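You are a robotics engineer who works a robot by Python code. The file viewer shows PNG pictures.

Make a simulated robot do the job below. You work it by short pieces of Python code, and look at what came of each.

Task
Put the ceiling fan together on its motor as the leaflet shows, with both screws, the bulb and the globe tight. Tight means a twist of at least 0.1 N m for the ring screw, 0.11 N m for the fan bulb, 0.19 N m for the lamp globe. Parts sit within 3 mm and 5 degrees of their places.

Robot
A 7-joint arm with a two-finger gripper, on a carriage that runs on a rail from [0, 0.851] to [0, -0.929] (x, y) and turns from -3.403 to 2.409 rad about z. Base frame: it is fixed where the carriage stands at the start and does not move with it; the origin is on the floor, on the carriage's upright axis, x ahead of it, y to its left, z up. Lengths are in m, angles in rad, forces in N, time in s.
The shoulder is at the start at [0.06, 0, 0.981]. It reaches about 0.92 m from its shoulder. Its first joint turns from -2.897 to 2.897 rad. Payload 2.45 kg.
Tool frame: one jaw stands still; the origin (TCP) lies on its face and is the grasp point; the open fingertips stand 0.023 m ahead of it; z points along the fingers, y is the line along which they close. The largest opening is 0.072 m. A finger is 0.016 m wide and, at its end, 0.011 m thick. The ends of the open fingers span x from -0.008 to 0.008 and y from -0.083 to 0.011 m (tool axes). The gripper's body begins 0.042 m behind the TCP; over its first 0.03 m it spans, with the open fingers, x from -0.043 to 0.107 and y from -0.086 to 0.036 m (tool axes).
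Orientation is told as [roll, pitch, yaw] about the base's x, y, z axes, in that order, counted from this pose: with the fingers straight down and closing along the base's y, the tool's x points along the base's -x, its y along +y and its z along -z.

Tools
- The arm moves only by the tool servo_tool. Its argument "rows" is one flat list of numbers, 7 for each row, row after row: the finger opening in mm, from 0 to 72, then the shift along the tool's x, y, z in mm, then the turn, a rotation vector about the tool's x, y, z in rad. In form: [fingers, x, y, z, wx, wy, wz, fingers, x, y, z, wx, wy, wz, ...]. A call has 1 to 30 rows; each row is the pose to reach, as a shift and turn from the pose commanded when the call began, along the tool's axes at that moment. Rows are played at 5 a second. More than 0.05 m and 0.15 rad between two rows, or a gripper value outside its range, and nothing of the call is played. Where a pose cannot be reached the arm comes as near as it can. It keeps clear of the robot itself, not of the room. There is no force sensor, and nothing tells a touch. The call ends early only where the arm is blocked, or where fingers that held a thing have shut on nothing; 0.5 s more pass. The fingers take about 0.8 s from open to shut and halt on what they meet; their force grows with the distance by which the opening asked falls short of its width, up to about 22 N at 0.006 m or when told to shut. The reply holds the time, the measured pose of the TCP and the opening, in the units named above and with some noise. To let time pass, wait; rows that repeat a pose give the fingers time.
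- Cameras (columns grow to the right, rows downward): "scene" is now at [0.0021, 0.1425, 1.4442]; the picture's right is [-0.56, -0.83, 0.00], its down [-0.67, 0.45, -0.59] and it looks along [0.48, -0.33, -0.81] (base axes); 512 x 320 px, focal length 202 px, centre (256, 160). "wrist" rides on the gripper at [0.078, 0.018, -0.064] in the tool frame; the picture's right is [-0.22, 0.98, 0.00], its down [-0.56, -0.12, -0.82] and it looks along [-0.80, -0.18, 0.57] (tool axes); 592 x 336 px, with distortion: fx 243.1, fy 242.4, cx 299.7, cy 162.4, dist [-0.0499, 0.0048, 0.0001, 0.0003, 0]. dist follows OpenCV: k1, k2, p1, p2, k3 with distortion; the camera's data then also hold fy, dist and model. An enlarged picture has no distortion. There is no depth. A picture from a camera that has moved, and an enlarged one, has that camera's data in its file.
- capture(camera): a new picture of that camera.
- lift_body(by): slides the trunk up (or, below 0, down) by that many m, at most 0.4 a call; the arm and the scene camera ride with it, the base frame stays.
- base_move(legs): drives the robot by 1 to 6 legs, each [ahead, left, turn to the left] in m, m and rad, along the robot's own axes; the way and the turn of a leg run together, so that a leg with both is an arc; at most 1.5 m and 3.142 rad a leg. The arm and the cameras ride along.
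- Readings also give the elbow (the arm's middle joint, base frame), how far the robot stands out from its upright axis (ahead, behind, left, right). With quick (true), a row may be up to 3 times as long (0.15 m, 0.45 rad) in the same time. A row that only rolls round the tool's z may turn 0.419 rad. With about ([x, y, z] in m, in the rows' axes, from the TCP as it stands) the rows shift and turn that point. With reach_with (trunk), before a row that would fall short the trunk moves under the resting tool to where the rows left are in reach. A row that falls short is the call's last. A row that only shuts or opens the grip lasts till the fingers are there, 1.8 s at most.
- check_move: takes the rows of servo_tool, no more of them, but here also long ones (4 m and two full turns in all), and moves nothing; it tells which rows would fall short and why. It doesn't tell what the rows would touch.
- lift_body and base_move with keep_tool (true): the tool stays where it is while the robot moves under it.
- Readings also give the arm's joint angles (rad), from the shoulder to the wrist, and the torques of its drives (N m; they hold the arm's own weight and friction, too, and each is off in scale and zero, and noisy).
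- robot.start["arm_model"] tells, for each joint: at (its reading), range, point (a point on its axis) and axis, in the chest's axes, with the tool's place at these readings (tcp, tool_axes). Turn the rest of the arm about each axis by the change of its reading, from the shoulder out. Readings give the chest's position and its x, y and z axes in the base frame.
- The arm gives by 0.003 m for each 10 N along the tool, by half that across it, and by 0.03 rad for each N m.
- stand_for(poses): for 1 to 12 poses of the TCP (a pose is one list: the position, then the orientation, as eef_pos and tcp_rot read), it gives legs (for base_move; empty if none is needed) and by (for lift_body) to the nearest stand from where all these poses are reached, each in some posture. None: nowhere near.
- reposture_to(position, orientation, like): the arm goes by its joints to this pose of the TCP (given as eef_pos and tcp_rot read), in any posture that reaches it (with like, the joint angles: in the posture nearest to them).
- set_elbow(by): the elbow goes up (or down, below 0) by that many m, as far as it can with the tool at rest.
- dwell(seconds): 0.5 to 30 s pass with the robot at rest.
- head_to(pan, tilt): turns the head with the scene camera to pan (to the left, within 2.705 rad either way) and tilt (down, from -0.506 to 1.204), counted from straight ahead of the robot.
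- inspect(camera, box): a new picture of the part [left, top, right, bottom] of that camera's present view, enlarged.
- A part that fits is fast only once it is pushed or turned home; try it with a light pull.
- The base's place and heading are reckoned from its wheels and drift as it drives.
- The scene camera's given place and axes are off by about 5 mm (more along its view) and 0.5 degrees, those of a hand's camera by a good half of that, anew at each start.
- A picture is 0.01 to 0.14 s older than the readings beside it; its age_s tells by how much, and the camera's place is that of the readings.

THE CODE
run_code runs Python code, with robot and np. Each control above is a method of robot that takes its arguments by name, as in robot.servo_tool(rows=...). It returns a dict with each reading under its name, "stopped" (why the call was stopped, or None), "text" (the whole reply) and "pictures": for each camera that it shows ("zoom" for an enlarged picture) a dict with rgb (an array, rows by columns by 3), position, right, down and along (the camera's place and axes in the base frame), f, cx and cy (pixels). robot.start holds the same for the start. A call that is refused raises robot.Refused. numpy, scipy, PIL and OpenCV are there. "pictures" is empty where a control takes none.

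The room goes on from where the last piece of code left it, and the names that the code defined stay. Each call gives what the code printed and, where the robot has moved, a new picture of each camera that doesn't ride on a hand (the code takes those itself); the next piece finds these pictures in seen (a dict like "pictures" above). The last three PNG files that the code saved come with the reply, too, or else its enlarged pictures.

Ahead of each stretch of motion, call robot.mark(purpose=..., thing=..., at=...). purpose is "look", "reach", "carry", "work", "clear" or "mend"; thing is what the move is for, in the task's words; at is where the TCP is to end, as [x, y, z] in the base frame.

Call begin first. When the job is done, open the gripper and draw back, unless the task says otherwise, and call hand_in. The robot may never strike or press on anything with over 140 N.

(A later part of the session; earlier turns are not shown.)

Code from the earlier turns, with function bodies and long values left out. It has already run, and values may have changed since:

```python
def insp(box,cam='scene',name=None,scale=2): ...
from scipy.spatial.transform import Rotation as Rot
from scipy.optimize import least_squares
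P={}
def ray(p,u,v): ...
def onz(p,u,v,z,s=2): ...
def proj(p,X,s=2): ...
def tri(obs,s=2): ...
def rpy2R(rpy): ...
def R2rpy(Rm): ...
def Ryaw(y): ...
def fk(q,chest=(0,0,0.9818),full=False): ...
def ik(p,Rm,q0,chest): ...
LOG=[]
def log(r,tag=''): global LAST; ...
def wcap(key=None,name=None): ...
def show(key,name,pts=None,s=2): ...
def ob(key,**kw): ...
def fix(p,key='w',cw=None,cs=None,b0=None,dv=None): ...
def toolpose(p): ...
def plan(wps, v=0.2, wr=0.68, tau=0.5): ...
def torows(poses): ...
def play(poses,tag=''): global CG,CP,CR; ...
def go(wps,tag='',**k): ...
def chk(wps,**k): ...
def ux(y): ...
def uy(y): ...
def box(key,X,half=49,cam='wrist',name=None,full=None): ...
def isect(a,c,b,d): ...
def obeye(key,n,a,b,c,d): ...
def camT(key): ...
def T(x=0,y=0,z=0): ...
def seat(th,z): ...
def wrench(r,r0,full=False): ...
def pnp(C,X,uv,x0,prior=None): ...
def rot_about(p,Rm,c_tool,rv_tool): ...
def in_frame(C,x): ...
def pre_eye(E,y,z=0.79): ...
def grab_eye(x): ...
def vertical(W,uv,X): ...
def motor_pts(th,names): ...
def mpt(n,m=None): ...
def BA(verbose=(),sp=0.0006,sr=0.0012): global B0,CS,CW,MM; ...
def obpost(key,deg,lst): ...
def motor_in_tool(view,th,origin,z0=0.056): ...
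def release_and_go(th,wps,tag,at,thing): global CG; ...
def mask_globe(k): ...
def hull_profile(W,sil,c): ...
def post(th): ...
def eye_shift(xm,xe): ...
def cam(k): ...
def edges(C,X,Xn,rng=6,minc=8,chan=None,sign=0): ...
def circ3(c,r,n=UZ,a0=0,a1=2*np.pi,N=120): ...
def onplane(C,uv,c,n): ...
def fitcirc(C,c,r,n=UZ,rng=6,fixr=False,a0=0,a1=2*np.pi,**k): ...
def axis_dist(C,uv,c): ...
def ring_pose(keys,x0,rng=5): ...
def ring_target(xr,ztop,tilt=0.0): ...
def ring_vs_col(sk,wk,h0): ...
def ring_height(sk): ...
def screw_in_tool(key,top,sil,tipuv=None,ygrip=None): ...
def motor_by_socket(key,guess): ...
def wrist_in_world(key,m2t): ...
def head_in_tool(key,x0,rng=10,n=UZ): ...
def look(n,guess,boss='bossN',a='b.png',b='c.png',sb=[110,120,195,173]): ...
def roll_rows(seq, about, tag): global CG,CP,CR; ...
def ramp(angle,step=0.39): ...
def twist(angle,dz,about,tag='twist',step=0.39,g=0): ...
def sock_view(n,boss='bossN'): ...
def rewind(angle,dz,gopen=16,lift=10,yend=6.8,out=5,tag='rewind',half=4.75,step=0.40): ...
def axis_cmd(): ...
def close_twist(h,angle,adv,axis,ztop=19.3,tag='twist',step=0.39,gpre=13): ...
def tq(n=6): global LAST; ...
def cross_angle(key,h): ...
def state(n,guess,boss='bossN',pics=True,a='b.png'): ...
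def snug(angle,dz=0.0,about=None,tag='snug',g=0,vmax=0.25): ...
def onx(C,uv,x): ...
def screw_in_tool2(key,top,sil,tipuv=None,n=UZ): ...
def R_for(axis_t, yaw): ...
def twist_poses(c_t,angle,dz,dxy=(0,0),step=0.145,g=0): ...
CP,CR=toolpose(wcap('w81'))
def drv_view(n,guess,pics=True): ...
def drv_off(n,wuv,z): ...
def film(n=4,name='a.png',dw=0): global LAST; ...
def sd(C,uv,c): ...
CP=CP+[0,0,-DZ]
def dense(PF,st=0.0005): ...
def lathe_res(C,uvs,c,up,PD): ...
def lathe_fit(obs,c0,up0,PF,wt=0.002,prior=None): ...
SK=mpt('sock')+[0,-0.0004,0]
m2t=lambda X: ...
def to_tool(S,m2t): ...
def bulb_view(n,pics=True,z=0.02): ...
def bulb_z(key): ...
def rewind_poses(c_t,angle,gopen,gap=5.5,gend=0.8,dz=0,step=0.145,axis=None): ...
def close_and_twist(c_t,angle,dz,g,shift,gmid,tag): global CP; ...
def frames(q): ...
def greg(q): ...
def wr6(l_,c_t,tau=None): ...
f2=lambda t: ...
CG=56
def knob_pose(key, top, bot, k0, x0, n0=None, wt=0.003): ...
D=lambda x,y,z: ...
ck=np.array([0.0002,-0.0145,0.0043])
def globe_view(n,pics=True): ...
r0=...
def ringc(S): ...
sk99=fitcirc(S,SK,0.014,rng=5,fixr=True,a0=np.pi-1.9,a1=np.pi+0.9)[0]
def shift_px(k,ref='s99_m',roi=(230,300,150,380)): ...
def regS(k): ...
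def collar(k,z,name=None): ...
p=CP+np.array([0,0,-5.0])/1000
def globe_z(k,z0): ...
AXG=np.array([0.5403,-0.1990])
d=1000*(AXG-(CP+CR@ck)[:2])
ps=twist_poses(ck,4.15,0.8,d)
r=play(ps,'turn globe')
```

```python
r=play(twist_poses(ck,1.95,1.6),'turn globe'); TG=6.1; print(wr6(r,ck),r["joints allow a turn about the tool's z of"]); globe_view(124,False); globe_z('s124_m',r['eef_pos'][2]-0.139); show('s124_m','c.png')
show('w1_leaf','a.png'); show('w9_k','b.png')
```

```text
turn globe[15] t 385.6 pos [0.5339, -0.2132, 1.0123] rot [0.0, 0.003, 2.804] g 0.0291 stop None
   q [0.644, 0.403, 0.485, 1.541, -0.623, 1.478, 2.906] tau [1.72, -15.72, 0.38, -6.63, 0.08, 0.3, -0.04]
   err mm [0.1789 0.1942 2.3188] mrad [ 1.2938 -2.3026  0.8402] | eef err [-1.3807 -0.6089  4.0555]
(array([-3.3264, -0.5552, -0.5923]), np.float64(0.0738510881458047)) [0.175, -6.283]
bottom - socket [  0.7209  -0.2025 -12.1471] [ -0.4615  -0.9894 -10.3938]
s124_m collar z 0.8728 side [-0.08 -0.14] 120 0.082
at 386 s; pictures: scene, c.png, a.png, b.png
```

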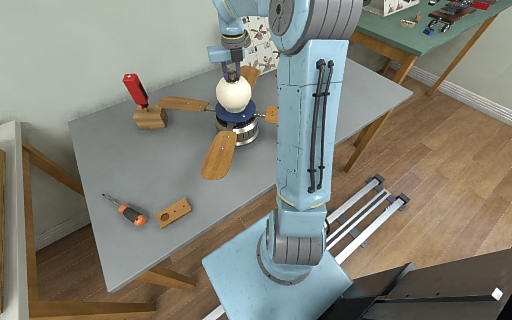

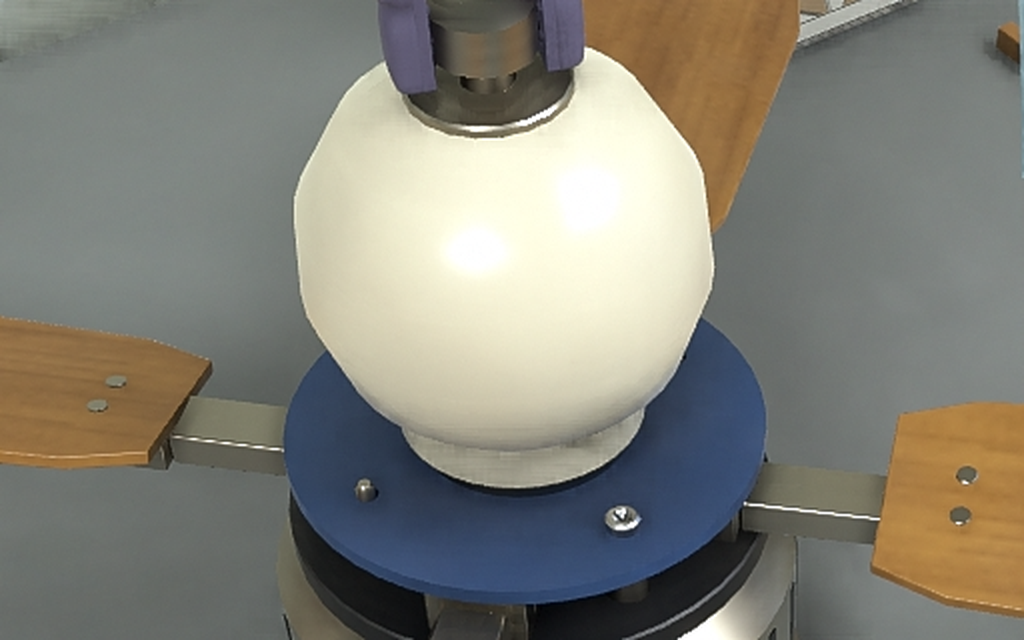

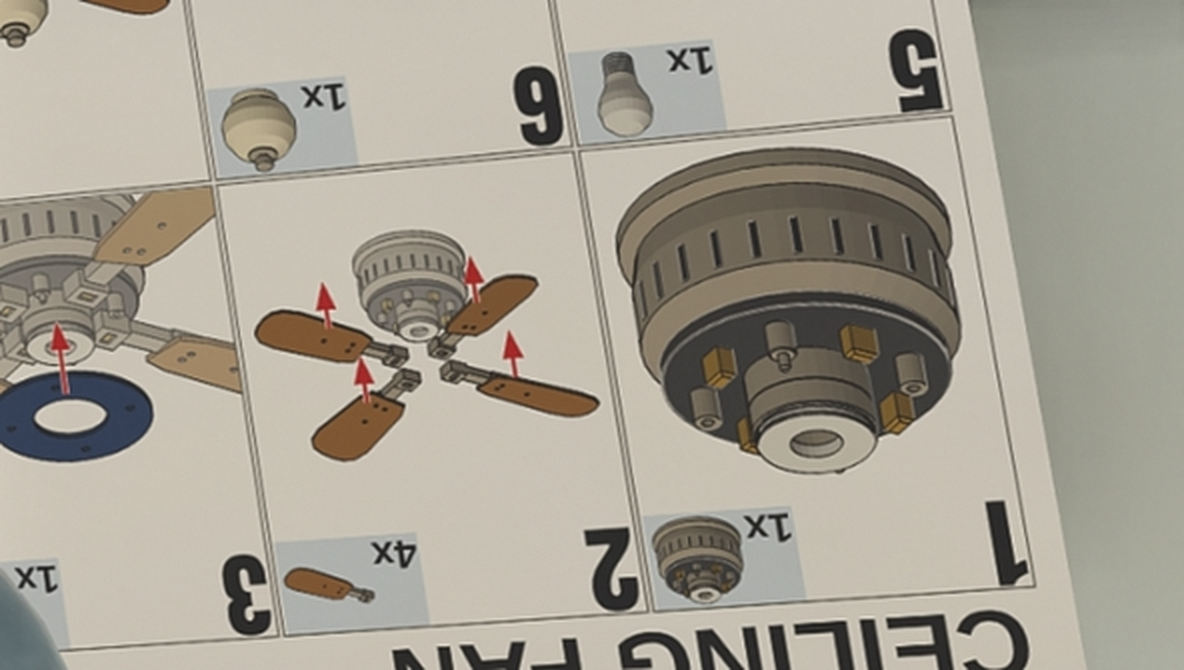

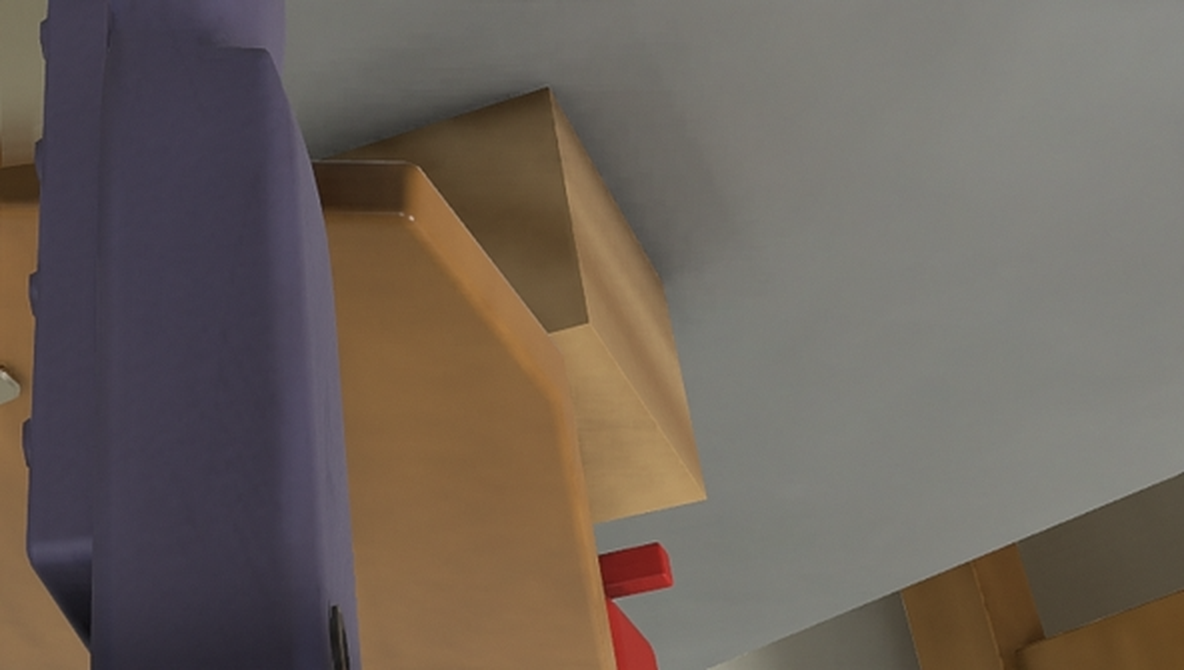

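```python
ps=rewind_poses(ck,np.radians(330),41,gend=2.0,dz=-0.5)
robot.mark(purpose='reach',thing='lamp globe',at=ps[-1][0].tolist())
r=play(ps,'rewind'); globe_view(125); globe_z('s125_m',0.8728)
```

```text
rewind[30] t 392.2 pos [0.529, -0.1815, 1.0081] rot [0.005, -0.001, 0.624] g 0.0412 stop None
   q [1.038, 0.62, 1.262, 1.599, -1.086, 1.639, -0.843] tau [1.15, -14.99, 4.38, -6.91, -0.11, -0.17, -0.04]
   err mm [1.6225 0.7373 1.3656] mrad [1.7082 0.4868 4.8488] | eef err [ 0.1835  1.1401 -0.5173]
rewind[12] t 394.9 pos [0.5294, -0.2112, 1.0092] rot [0.004, 0.0, 2.278] g 0.0412 stop None
   q [1.11, 0.742, 1.417, 1.569, -1.286, 1.773, -2.499] tau [0.83, -15.39, 5.55, -6.16, 0.07, -0.18, -0.07]
   err mm [ 1.9826 -2.4129  1.2248] mrad [-1.8193 -1.608  -1.5912] | eef err [ 1.7633 -1.6406  0.4495]
bottom - socket [  0.9341  -4.559  -12.7633] [  0.5045  -3.7601 -13.5541]
s125_m collar z 0.8730 side [-0.13 -0.24] 120 0.087
at 395 s; pictures: scene, b.png, c.png, a.png
```

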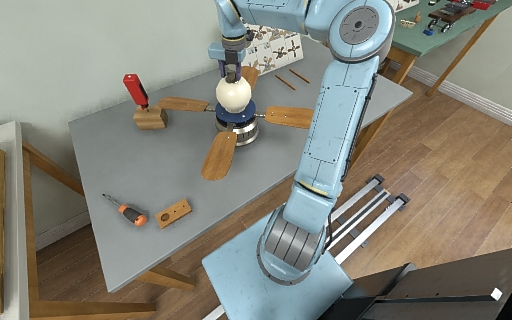

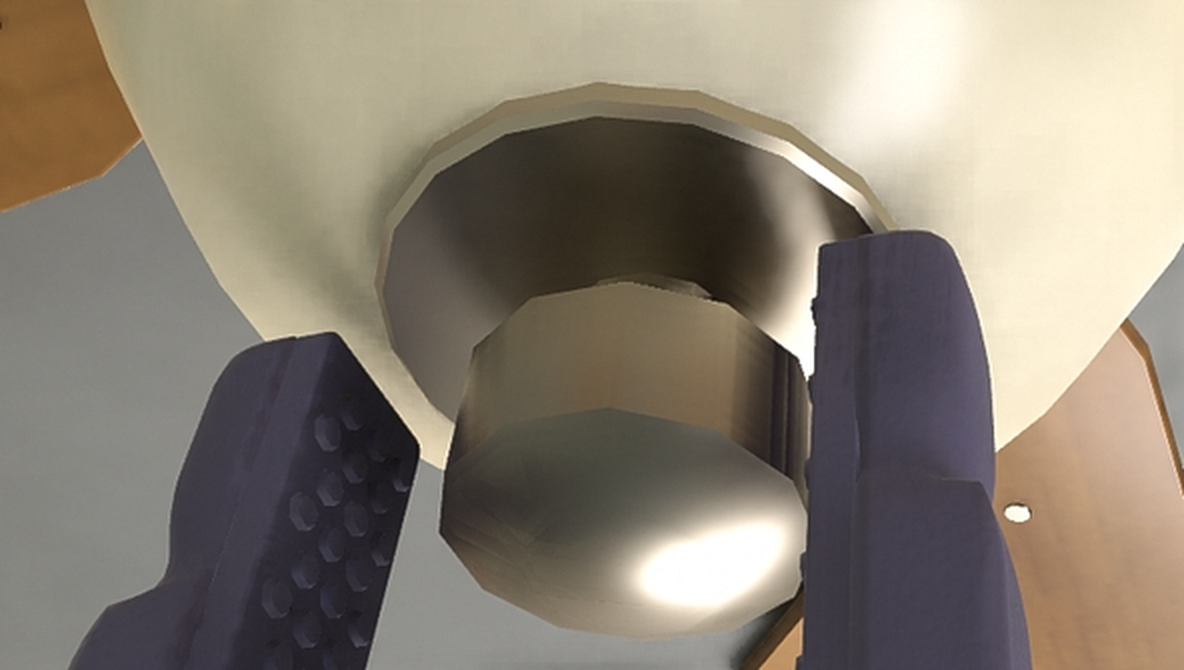

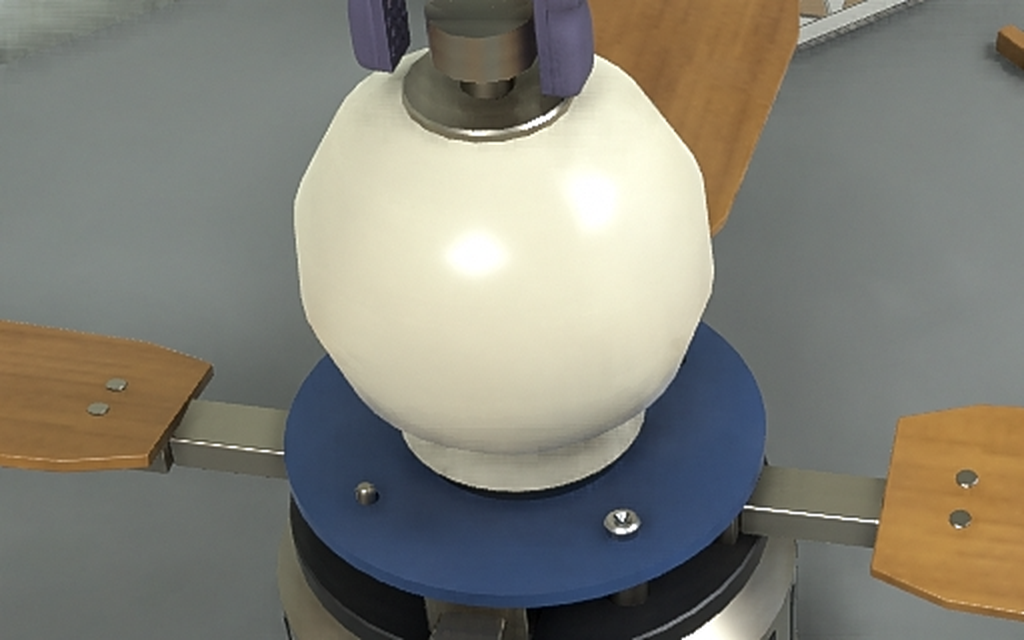

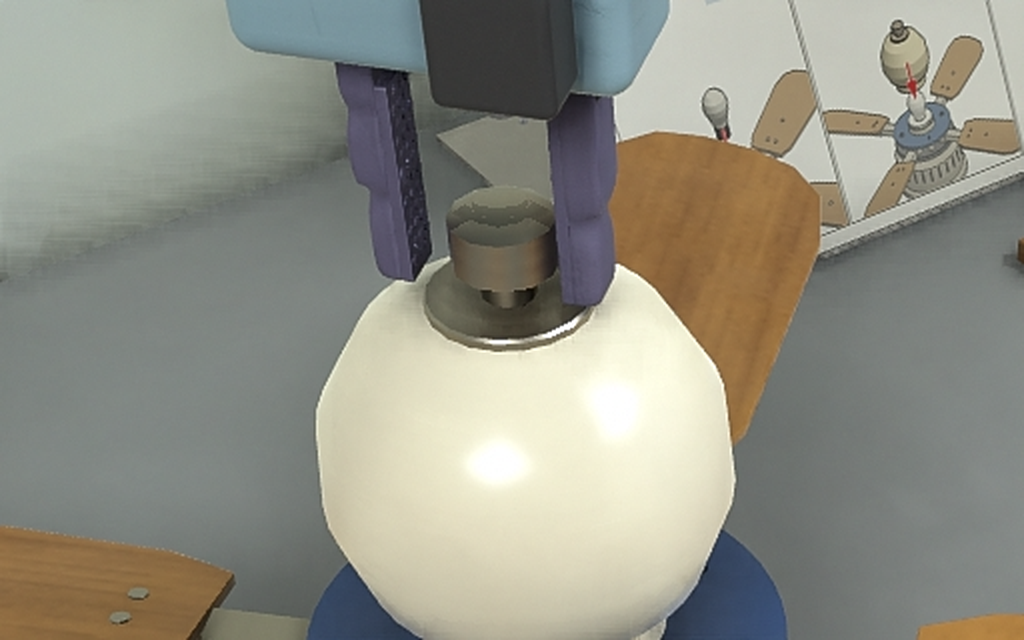

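```python
robot.mark(purpose='work',thing='lamp globe',at=T(-1,-1.8,3).tolist())
ck2=np.array([0.0002,-0.0145,0.0035]); print(T(-0.8,-1.8,0)+CR@ck2)
r=close_and_twist(ck2,1.95,1.0,0,(-0.8,-1.8,0),33,'turn globe'); TG+=1.95; F,M=wr6(r,ck2); print(TG/2/np.pi,F,M)
n=126; globe_view(n,False); globe_z(f's{n}_m',0.872)
for a_ in (1.57,1.57,0.67):
    if M>0.11 or r['stopped']: break
    r=play(twist_poses(ck2,a_,a_*0.53),'turn globe'); TG+=a_; F,M=wr6(r,ck2); print(TG/2/np.pi,F,M)
    n+=1; globe_view(n,False); globe_z(f's{n}_m',0.8728-(TG-6.1)*0.00053)
show(f'w{n}_g','b.png'); show(f's{n}_m','c.png')
```

```text
[ 0.5396 -0.1985  1.0052]
turn globe[18] t 399.2 pos [0.5332, -0.1855, 1.0085] rot [0.003, -0.005, 0.322] g 0.0292 stop None
   q [1.009, 0.609, 1.211, 1.578, -1.061, 1.627, -0.564] tau [0.19, -14.38, 4.9, -7.46, -0.06, -1.01, -0.12]
   err mm [-1.1372 -1.4248  1.257 ] mrad [-0.8796 -1.8274 -4.4587] | eef err [-1.9533 -0.7607  0.7537]
1.2811972918897574 [ 4.8666  0.839  -0.9397] 0.021689807839156965
bottom - socket [ -1.3795  -1.6635 -13.7162] [ -2.0054  -0.7303 -14.2399]
s126_m collar z 0.8720 side [-0.16 -0.31] 120 0.082
turn globe[12] t 402.0 pos [0.5543, -0.1956, 1.0082] rot [0.0, -0.003, -1.234] g 0.0292 stop None
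   q [0.831, 0.534, 0.895, 1.497, -0.887, 1.564, 0.86] tau [0.32, -15.98, 3.25, -7.68, 0.42, -0.04, 0.13]
   err mm [-0.3418 -0.8885  0.9444] mrad [-0.2684  3.1071  5.7002] | eef err [ 0.891  -1.5678  1.2858]
1.5310705525440331 [1.6846 1.226  0.5919] 0.19509571395893804
bottom - socket [ -1.1733  -1.1053 -14.8368] [  0.178   -2.1151 -14.4962]
s127_m collar z 0.8712 side [-0.23 -0.42] 120 0.094
at 402 s; pictures: scene, b.png, c.png
```

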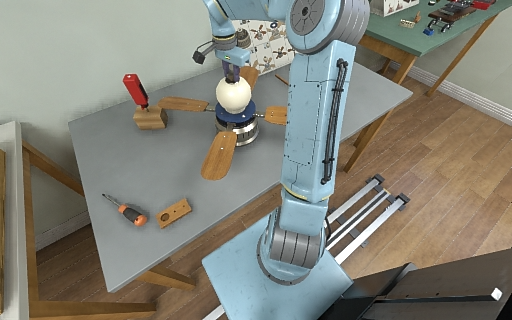

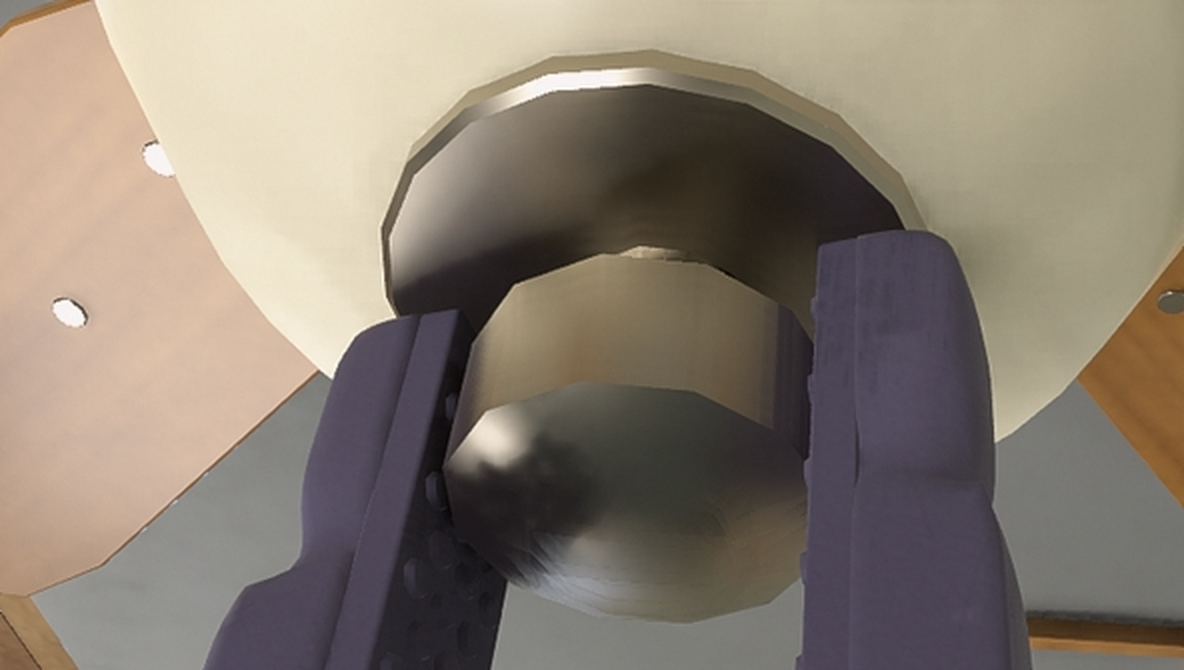

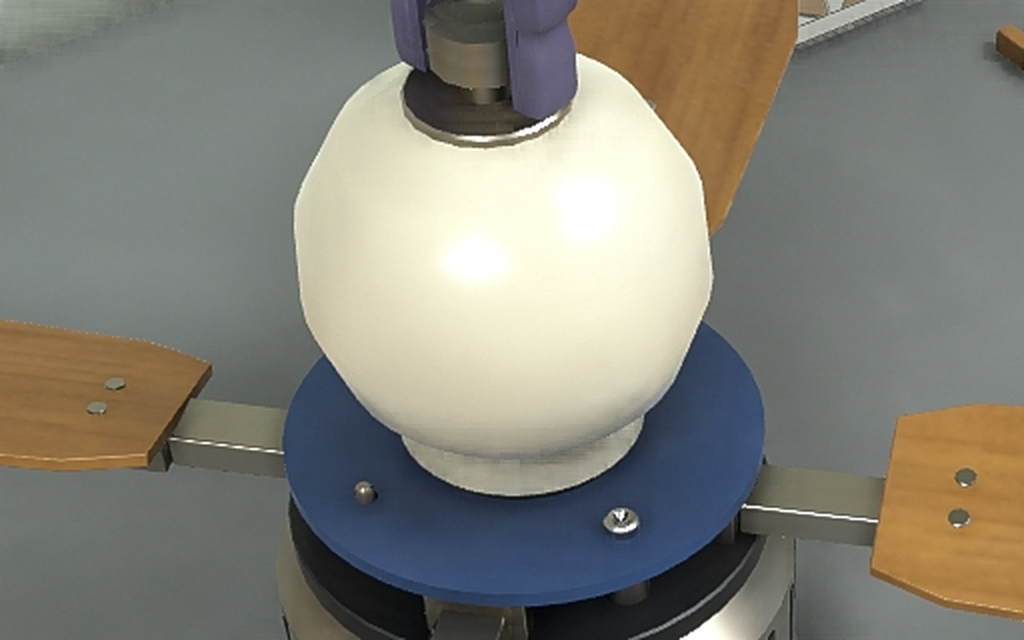

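```python
def nip(c_t,steps,g=0):
    c0=CP+CR@c_t; out=[]
    for a_ in np.cumsum(steps):
        R_=Rot.from_rotvec([0,0,-a_]).as_matrix()@CR; out.append((c0-R_@c_t,R_,g))
    return out
r=play(nip(ck2,[0.08,0.13,0.08,0.03,0.012]),'snug globe'); print(wr6(r,ck2))
for i in range(2):
    r=log(robot.dwell(seconds=0.5),'dwell'); print(wr6(r,ck2))
globe_view(128)
```

```text
snug globe[5] t 403.1 pos [0.5551, -0.1986, 1.0076] rot [0.001, -0.002, -1.566] g 0.0292 stop None
   q [0.81, 0.524, 0.845, 1.491, -0.857, 1.557, 1.162] tau [1.21, -16.47, 2.22, -8.46, 0.0, -0.11, 0.05]
   err mm [-0.6132  0.5226  0.2791] mrad [0.1244 2.1825 6.8566] | eef err [0.9804 0.1681 0.6858]
(array([ 1.6757, -1.0721,  2.0567]), np.float64(0.14066899576419084))
dwell t 403.6 pos [0.555, -0.1986, 1.0076] rot [-0.001, -0.001, -1.569] g 0.0292 stop None
   q [0.81, 0.524, 0.845, 1.491, -0.857, 1.555, 1.166] tau [1.59, -16.26, 2.44, -8.39, -0.18, -0.16, 0.1]
(array([ 1.7444, -1.3849,  1.8069]), np.float64(0.19127601256116294))
dwell t 404.1 pos [0.555, -0.1986, 1.0076] rot [-0.001, -0.001, -1.569] g 0.0292 stop None
   q [0.81, 0.524, 0.845, 1.491, -0.857, 1.555, 1.166] tau [1.65, -16.01, 2.45, -8.69, -0.17, -0.12, 0.08]
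(array([ 2.0525, -1.6363,  2.0612]), np.float64(0.1769795037628127))
bottom - socket [ -0.5903  -1.3032 -14.7368] [ -0.1014   0.0563 -15.0809]
at 404 s; pictures: scene, b.png, c.png, a.png
```

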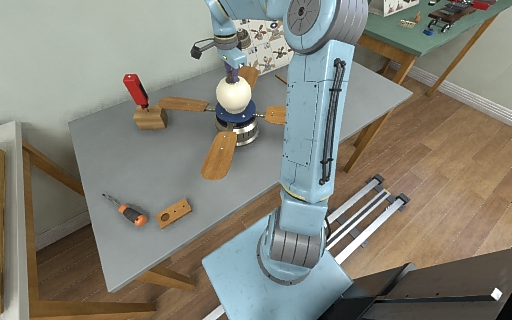

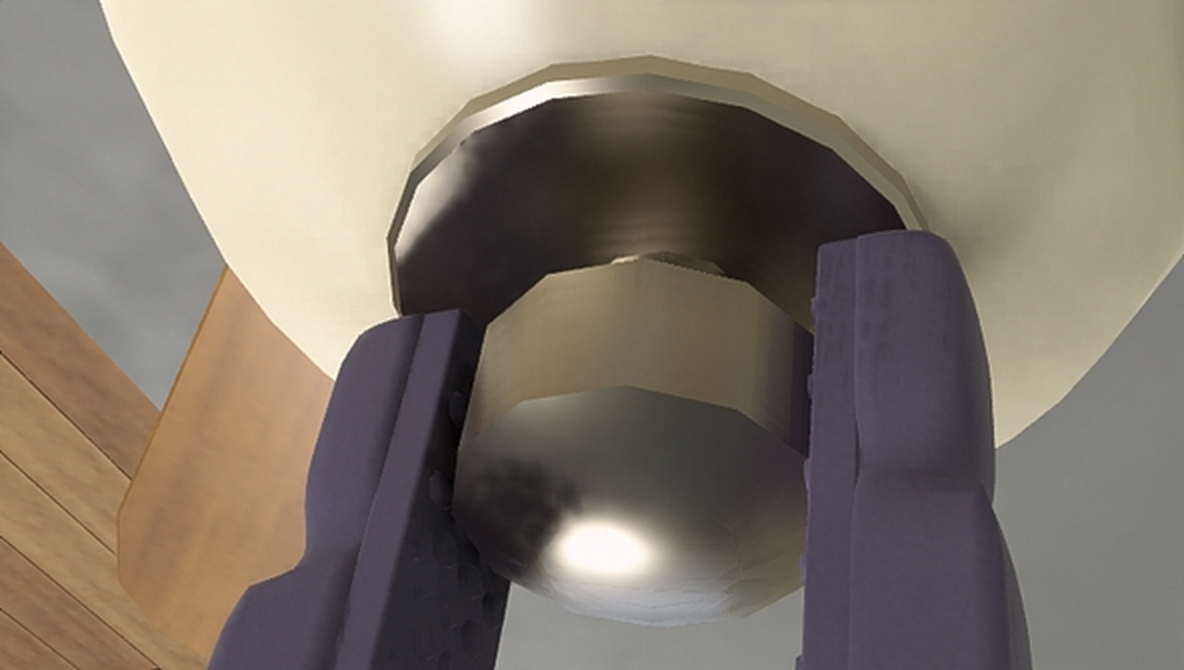

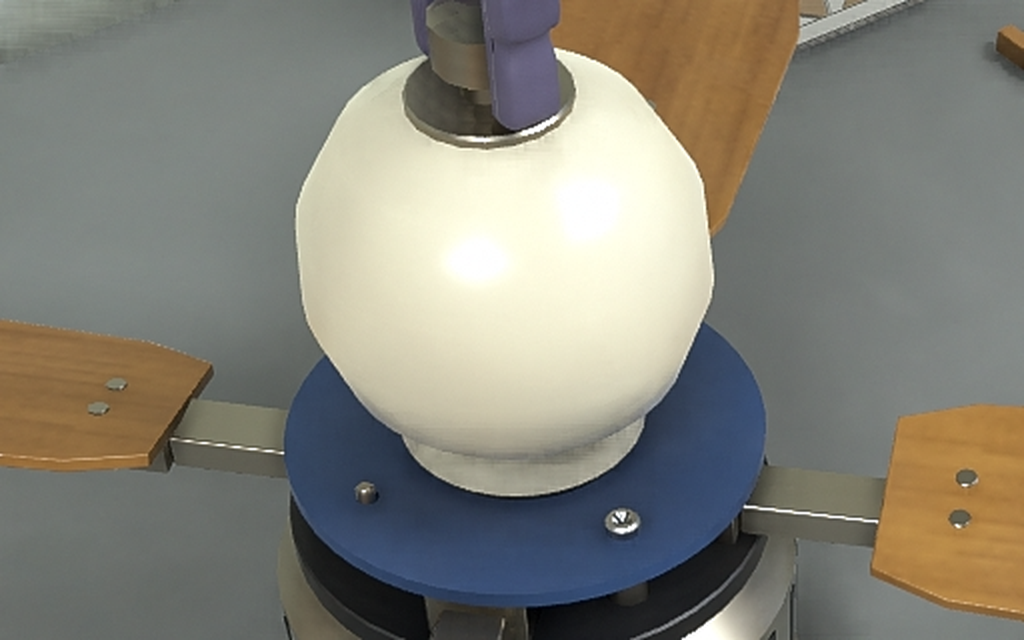

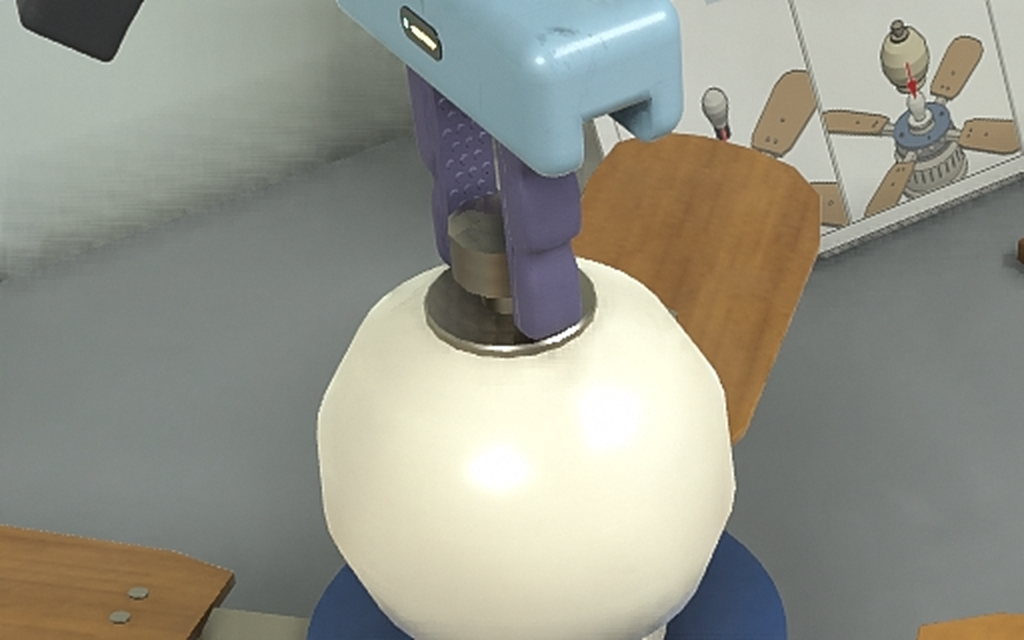

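```python
def nip(c_t,steps,dzs,g=0):
    c0=CP+CR@c_t; out=[]
    for a_,z_ in zip(np.cumsum(steps),np.cumsum(dzs)):
        R_=Rot.from_rotvec([0,0,-a_]).as_matrix()@CR; out.append((c0-[0,0,z_/1000]-R_@c_t,R_,g))
    return out
ps=nip(ck2,[0.05,0.06,0.06,0.08,0.06,0.03,0.012],[3,3,3,0.5,0,0,0])
robot.mark(purpose='work',thing='lamp globe',at=ps[-1][0].tolist())
r=play(ps,'snug globe'); print(wr6(r,ck2))
for i in range(2):
    r=log(robot.dwell(seconds=0.5),'dwell'); print(wr6(r,ck2))
globe_view(129)
```

```text
snug globe[7] t 405.7 pos [0.554, -0.2039, 1.0057] rot [0.0, 0.001, -1.912] g 0.0292 stop None
   q [0.785, 0.511, 0.785, 1.489, -0.819, 1.539, 1.478] tau [1.26, -9.99, 0.59, -3.67, -0.09, 0.09, 0.09]
   err mm [0.3708 0.1201 9.5893] mrad [ 2.4489  2.4162 15.9543] | eef err [ 0.854  -0.1517  8.2858]
(array([ -0.2975,  -0.4074, -12.8937]), np.float64(0.16768444469511104))
dwell t 406.2 pos [0.5539, -0.204, 1.0057] rot [0.0, -0.001, -1.913] g 0.0292 stop None
   q [0.785, 0.511, 0.785, 1.491, -0.819, 1.539, 1.482] tau [1.71, -9.81, 0.55, -3.26, -0.08, -0.17, 0.14]
(array([  0.0573,  -0.7504, -14.0826]), np.float64(0.21798690269500817))
dwell t 406.7 pos [0.5539, -0.204, 1.0057] rot [0.0, -0.001, -1.915] g 0.0292 stop None
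   q [0.785, 0.511, 0.785, 1.491, -0.819, 1.539, 1.482] tau [1.44, -9.96, 0.46, -3.53, -0.14, -0.21, 0.14]
(array([  0.6063,  -0.7095, -13.6792]), np.float64(0.2150794555251836))
bottom - socket [  0.2001  -0.1758 -16.0831] [ -0.1009  -0.3041 -16.9959]
at 407 s; pictures: scene, b.png, c.png, a.png
```

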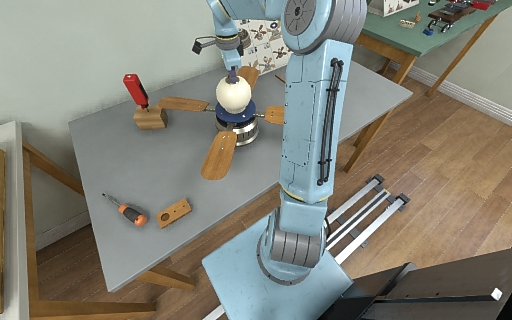

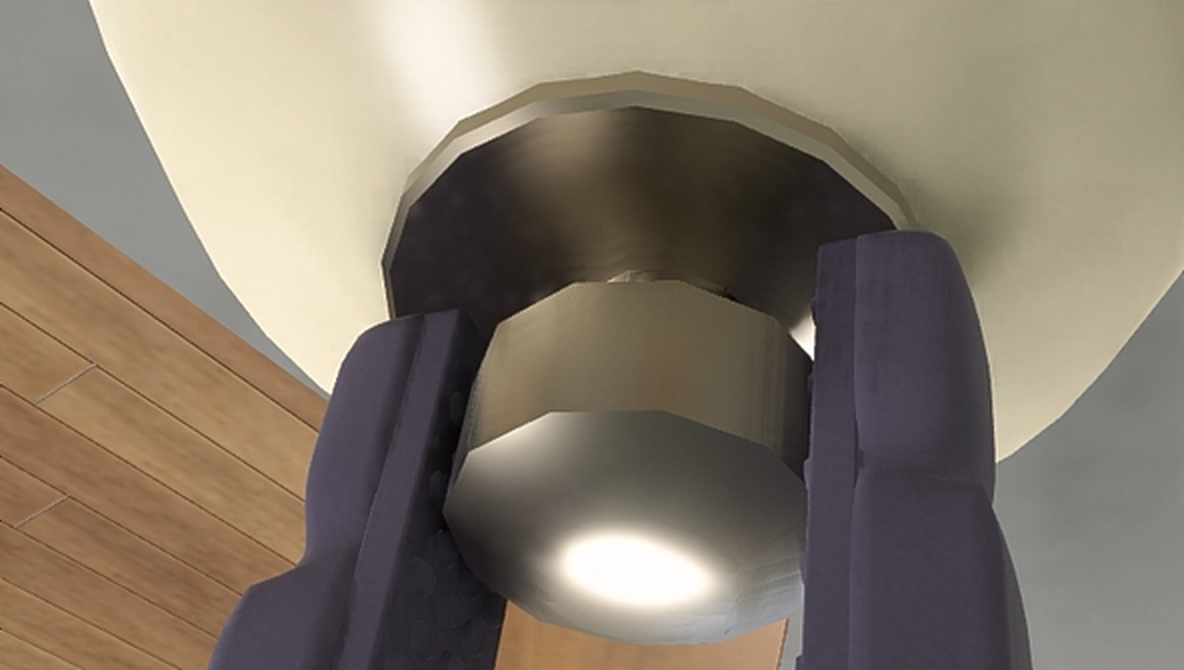

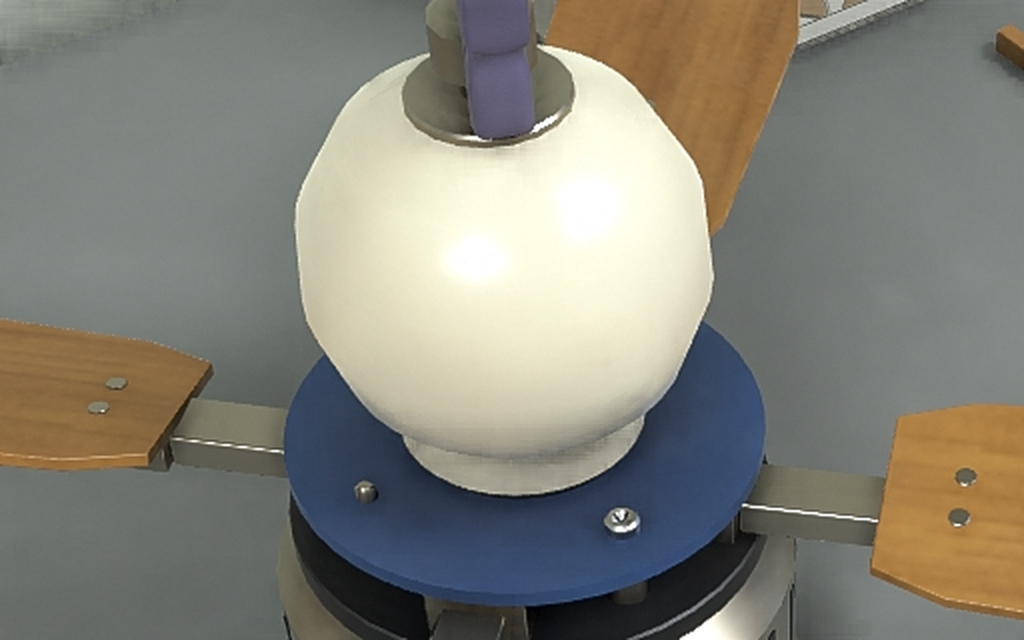

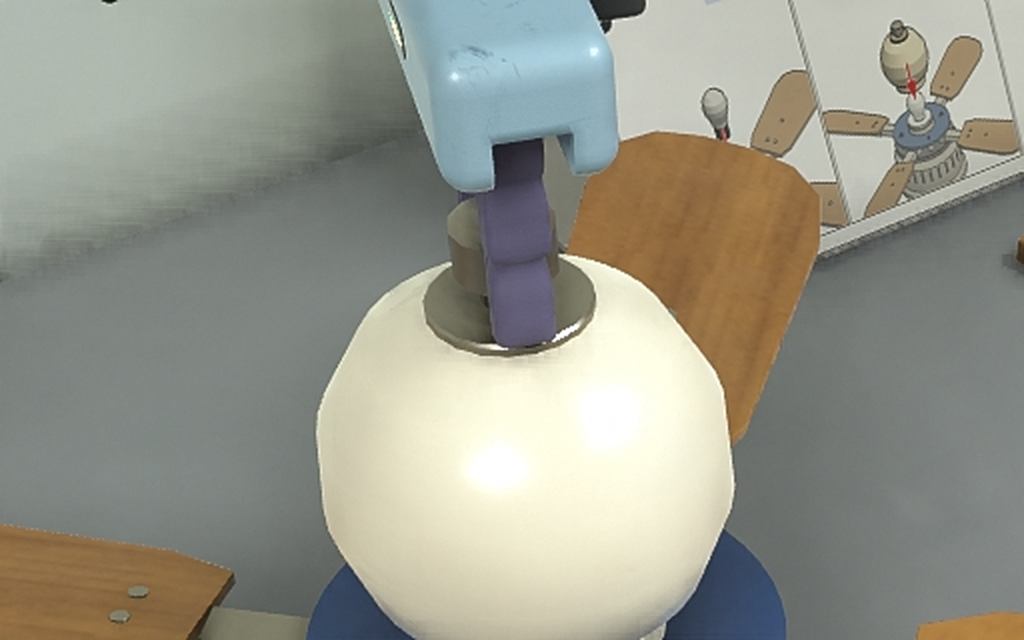

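```python
def poly_fit(key,c0,R0_,N,a0,a1,chan,sign,rng=7):
    C=camT(key); tp,tR=toolpose(P[key]); n_=np.array([0.0015,-0.003,1.]); c=np.array(c0,float); R_=R0_
    for rg in (rng,3.5):
        uv=edges(C,circ3(c,R_,n_,a0,a1,240),circ3(c,R_*1.01,n_,a0,a1,240),rg,minc=3,chan=chan,sign=sign)[2:-2]; X=onplane(C,uv,c,n_)
        def f(x):
            d=X[:,:2]-x[:2]; a_=(np.arctan2(d[:,1],d[:,0])-x[3])%(2*np.pi/N)-np.pi/N; return 1000*(np.linalg.norm(d,axis=1)*np.cos(a_)-x[2]*np.cos(np.pi/N))
        s=min([least_squares(f,[c[0],c[1],R_,a_],x_scale=[1e-3]*3+[0.05],loss='cauchy',f_scale=0.05) for a_ in np.arange(6)/6*2*np.pi/N],key=lambda s:s.cost); c[:2]=s.x[:2]; R_=s.x[2]
    yaw=R2rpy(tR)[2]; return 1000*c[:2],round(1000*R_,2),round(np.median(abs(s.fun)),3),round(np.degrees(s.x[3])%(360/N),2),round(yaw,4),round(np.degrees(s.x[3]-yaw)%(360/N),2)
for k,c0 in (('w124_g',[0.2,-14.5,28.9]),('w125_g',[-1.2,-16,27.9]),('w126_g',[0.2,-14.5,28.2]),('w127_g',[0.8,-14.5,28.2]),('w128_g',[0.5,-14.5,27.9]),('w129_g',[0.8,-14.5,26.0])):
    print(k,poly_fit(k,np.array(c0)/1000,0.0236,16,-1.1,1.2,np.ones(3),1))
```

```text
w124_g (array([  0.5373, -14.1751]), np.float64(24.06), np.float64(0.091), np.float64(10.78), np.float64(2.802), np.float64(7.74))
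w125_g (array([ -0.5713, -16.1115]), np.float64(23.68), np.float64(0.094), np.float64(19.02), np.float64(2.276), np.float64(1.12))
w126_g (array([ -1.3115, -14.2799]), np.float64(24.49), np.float64(0.093), np.float64(20.65), np.float64(0.3231), np.float64(2.14))
w127_g (array([  1.1848, -14.5151]), np.float64(24.12), np.float64(0.08), np.float64(6.16), np.float64(-1.2367), np.float64(9.52))
w128_g (array([  0.9308, -14.1251]), np.float64(24.0), np.float64(0.084), np.float64(4.89), np.float64(-1.5702), np.float64(4.86))
w129_g (array([  0.7801, -14.0934]), np.float64(24.04), np.float64(0.094), np.float64(7.17), np.float64(-1.9143), np.float64(4.35))
at 407 s; pictures: none, as the robot has not moved
```

```python
KV={'w125_g':([(505,425),(606,408),(719,431)],[(473,348),(530,299),(624,282),(728,303)]),'w127_g':([(484,411),(583,382),(694,391)],[(512,286),(598,254),(704,263),(788,309)]),'w128_g':([(518,405),(622,386),(737,408)],[(488,326),(543,276),(638,257),(745,280)]),'w129_g':([(548,412),(661,410),(768,447)],[(498,322),(573,282),(679,281),(776,318)])}
CT={'w125_g':(-0.6,-16.1,3.2),'w127_g':(1.2,-14.5,3.6),'w128_g':(0.9,-14.3,3.3),'w129_g':(0.8,-14.3,1.5)}
def knob_angle(k):
    C=camT(k); c=np.array(CT[k])/1000; X=np.array([onz(C,*uv,c[2]) for uv in KV[k][0]]+[onz(C,*uv,c[2]+0.0128) for uv in KV[k][1]])-c
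    a_=np.angle(np.exp(12j*np.arctan2(X[:,1],X[:,0])).mean())/12; yaw=R2rpy(toolpose(P[k])[1])[2]
    print(k,(1000*np.linalg.norm(X[:,:2],axis=1)).round(1),'in tool %.1f'%(np.degrees(a_)%30),'world %.1f'%(np.degrees(a_-yaw)%30))
for k in KV: knob_angle(k)
for t_,l_ in LOG:
    if t_.startswith('snug[') or t_=='dwell' or t_.startswith('slow') or t_.startswith('test'): print(t_,l_['time'],l_['tcp_rot'][2],l_['joint torques'][6])
```

```text
w125_g [14.4 14.4 14.6 14.7 14.6 14.5 14.9] in tool 15.1 world 4.7
w127_g [14.9 14.6 14.8 14.9 15.  15.  14.8] in tool 4.3 world 15.2
w128_g [14.5 14.7 15.  14.7 14.9 15.  15.2] in tool 15.2 world 15.1
w129_g [14.7 14.7 14.8 14.9 14.9 14.8 15. ] in tool 26.4 world 16.1
dwell 112.7 3.102 -0.16
dwell 113.2 3.102 -0.08
dwell 113.7 3.102 -0.07
test[5] 162.5 -0.655 -0.13
slow[5] 176.2 1.518 -0.04
snug[7] 179.5 0.412 -0.03
dwell 351.9 -0.963 0.03
dwell 352.4 -0.963 0.01
dwell 354.6 -1.172 0.29
dwell 355.1 -1.174 0.25
dwell 403.6 -1.569 0.1
dwell 404.1 -1.569 0.08
dwell 406.2 -1.913 0.14
dwell 406.7 -1.915 0.14
at 407 s; pictures: none, as the robot has not moved
```

```python
ps=nip(ck2,[0.01,0.02,0.04,0.08,0.06,0.03,0.012],[3.5,3.5,2,0,0,0,0])
robot.mark(purpose='work',thing='lamp globe',at=(ps[-1][0]*[1,1,0]+[0,0,1.0055]).tolist())
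r=play(ps,'snug globe'); print(wr6(r,ck2))
for i in range(3):
    r=log(robot.dwell(seconds=0.5),'dwell'); print(wr6(r,ck2))
globe_view(130)
```

```text
snug globe[7] t 408.3 pos [0.5525, -0.2071, 1.0061] rot [0.0, 0.001, -2.156] g 0.0292 stop None
   q [0.757, 0.496, 0.724, 1.492, -0.78, 1.525, 1.693] tau [1.41, -2.24, -1.84, 4.66, 0.64, 0.76, 0.49]
   err mm [ 0.3697 -0.4509 17.8888] mrad [ 2.2086  2.7272 23.503 ] | eef err [ 1.0842 -0.147  17.6858]
(array([ -6.7142,   2.4576, -34.106 ]), np.float64(0.5838362415037933))
dwell t 408.8 pos [0.5523, -0.2072, 1.0061] rot [-0.001, 0.002, -2.163] g 0.0292 stop None
   q [0.759, 0.494, 0.723, 1.492, -0.777, 1.524, 1.7] tau [1.27, -2.21, -1.11, 4.28, 0.53, 0.57, 0.41]
(array([ -5.4849,   2.623 , -33.5645]), np.float64(0.49046108570506497))
dwell t 409.4 pos [0.5523, -0.2072, 1.0061] rot [-0.001, 0.002, -2.165] g 0.0292 stop None
   q [0.759, 0.494, 0.723, 1.492, -0.777, 1.524, 1.7] tau [1.2, -2.25, -1.24, 3.97, 0.49, 0.58, 0.39]
(array([ -5.1943,   2.4044, -33.089 ]), np.float64(0.4720675846188104))
dwell t 409.9 pos [0.5523, -0.2072, 1.0061] rot [-0.001, 0.002, -2.165] g 0.0292 stop None
   q [0.759, 0.494, 0.723, 1.492, -0.777, 1.524, 1.7] tau [1.27, -2.49, -1.11, 4.08, 0.48, 0.55, 0.35]
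(array([ -5.5214,   2.4392, -32.9041]), np.float64(0.4332132469020716))
bottom - socket [ -0.4087   0.4476 -18.3558] [  0.1545   0.1991 -16.5795]
at 410 s; pictures: scene, b.png, c.png, a.png
```

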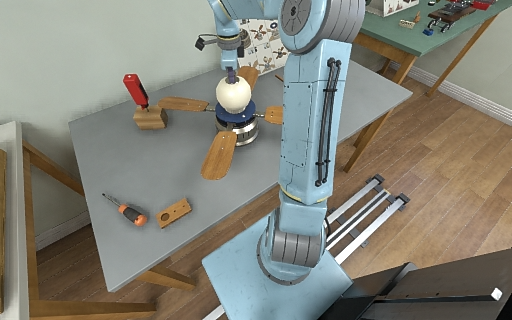

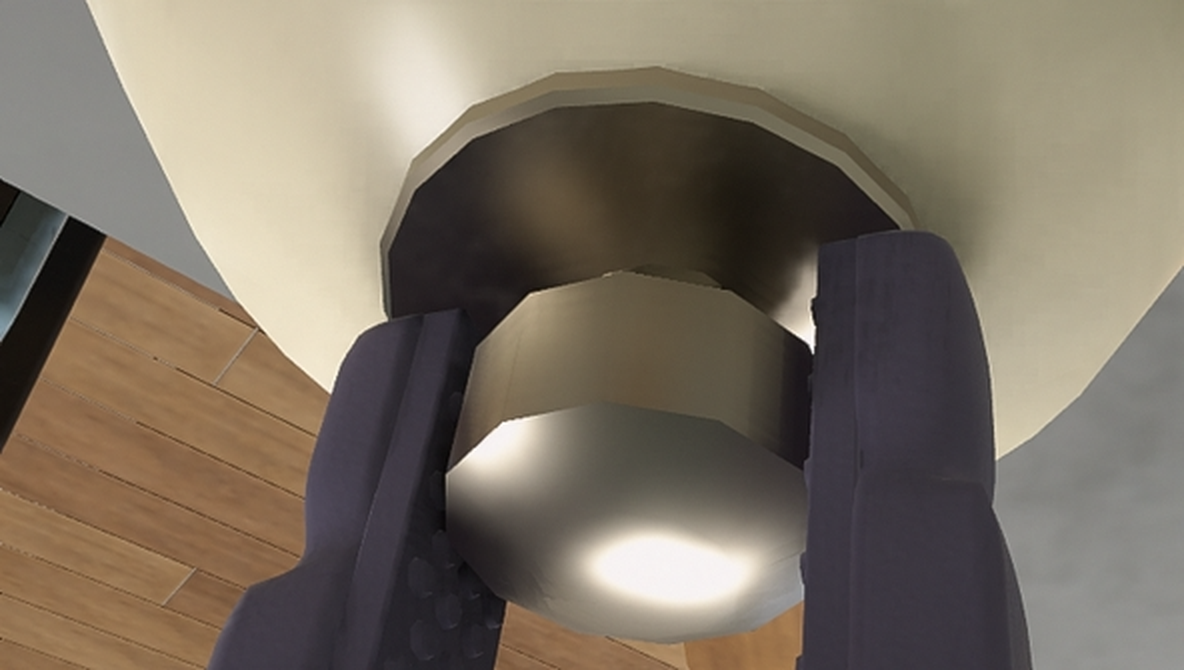

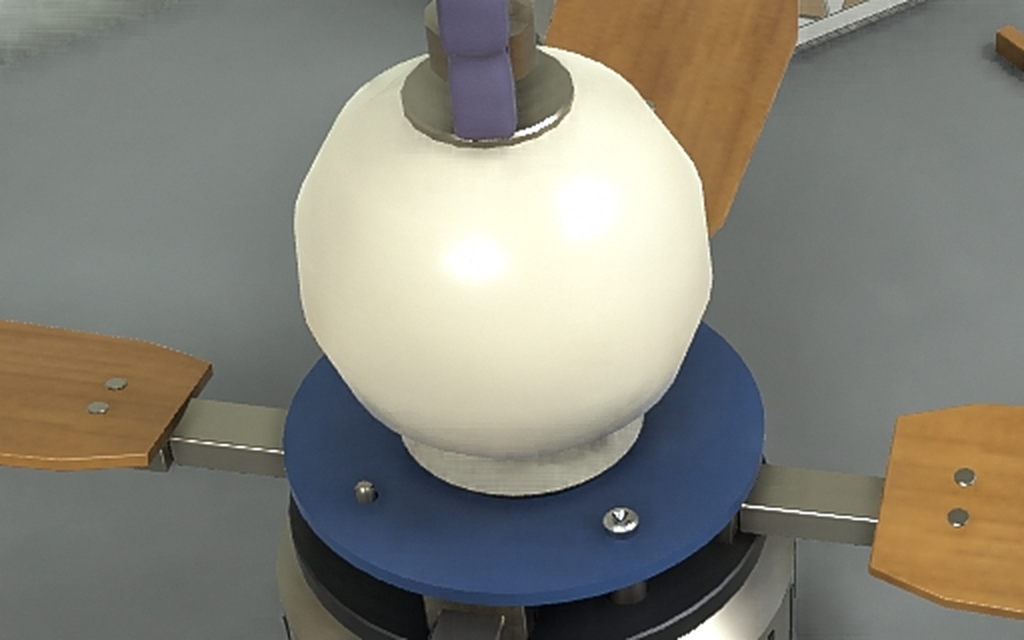

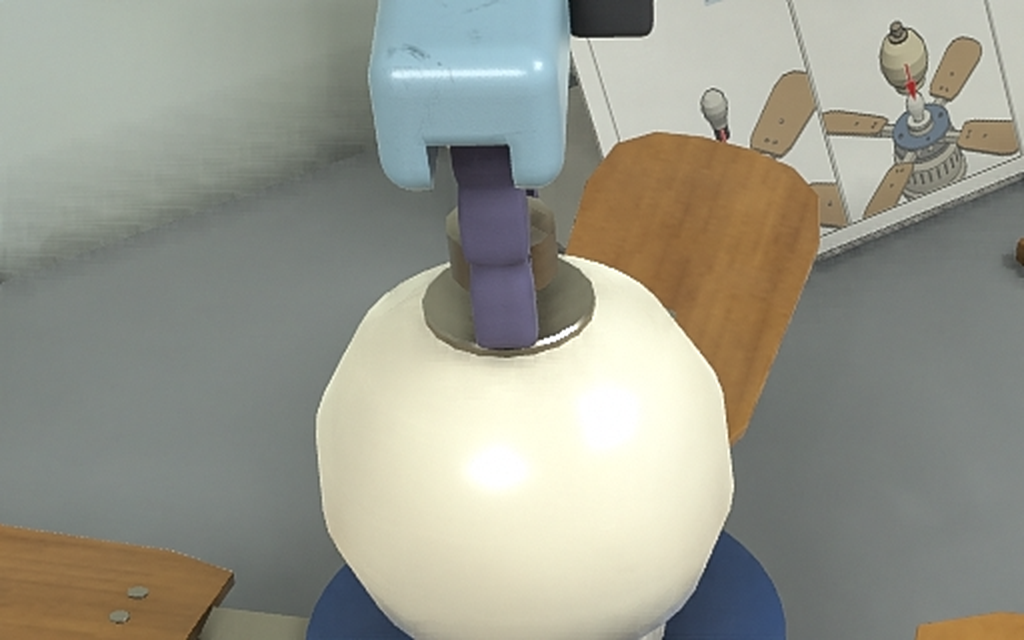

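```python
KV['w130_g']=([(502,424),(605,403),(719,421)],[(476,345),(529,293),(622,272),(729,291)]); CT['w130_g']=(1.1,-14.5,1.5); knob_angle('w130_g')
p1=CP+[0,0,0.0165]; ey_=CR[:,1]; out_=np.array([0.47,-0.25,1.12])
robot.mark(purpose='clear',thing='lamp globe',at=out_.tolist())
ps=plan([(p1,CR,0,0.03)],tau=0.2)+[(p1,CR,44)]
keep=(CP,CG); CP,CG=p1,44
ps+=plan([(p1+0.006*ey_+[0,0,0.006],CR,44,0.04),(p1+0.007*ey_+[0,0,0.055],CR,50,0.12),(out_,CR,60,0.15)],tau=0.3); CP,CG=keep
t_=robot.check_move(rows=torows(ps))['text']; print(len(ps),t_)
if 'every row' in t_:
    r=play(ps,'clear'); globe_view(131,False); globe_z('s131_m',0.8712)
    show('s131_m','a.png'); box('s131_f',SK+[0,0,0.0],115,'scene','b.png',full=P['s99']); show('w131','c.png')
```

```text
w130_g [14.7 14.7 15.  14.8 15.  15.  15.1] in tool 12.4 world 16.4
14 every row is in reach
clear[14] t 413.2 pos [0.4716, -0.2503, 1.1205] rot [0.003, -0.002, -2.18] g 0.0606 stop None
   q [0.951, 0.274, 0.703, 1.421, -0.752, 1.822, 1.333] tau [0.77, -11.9, 1.07, -7.95, 0.1, 0.23, -0.05]
   err mm [-0.5028 -0.4548  0.818 ] mrad [-0.514   0.429  -0.8122] | eef err [ 1.6 -0.3  0.5]
bottom - socket [-82.4019 -43.6652  98.0787] [-80.273  -43.4871  97.7598]
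s131_m collar z 0.8713 side [-0.21 -0.4 ] 120 0.081
at 413 s; pictures: scene, a.png, b.png, c.png
```

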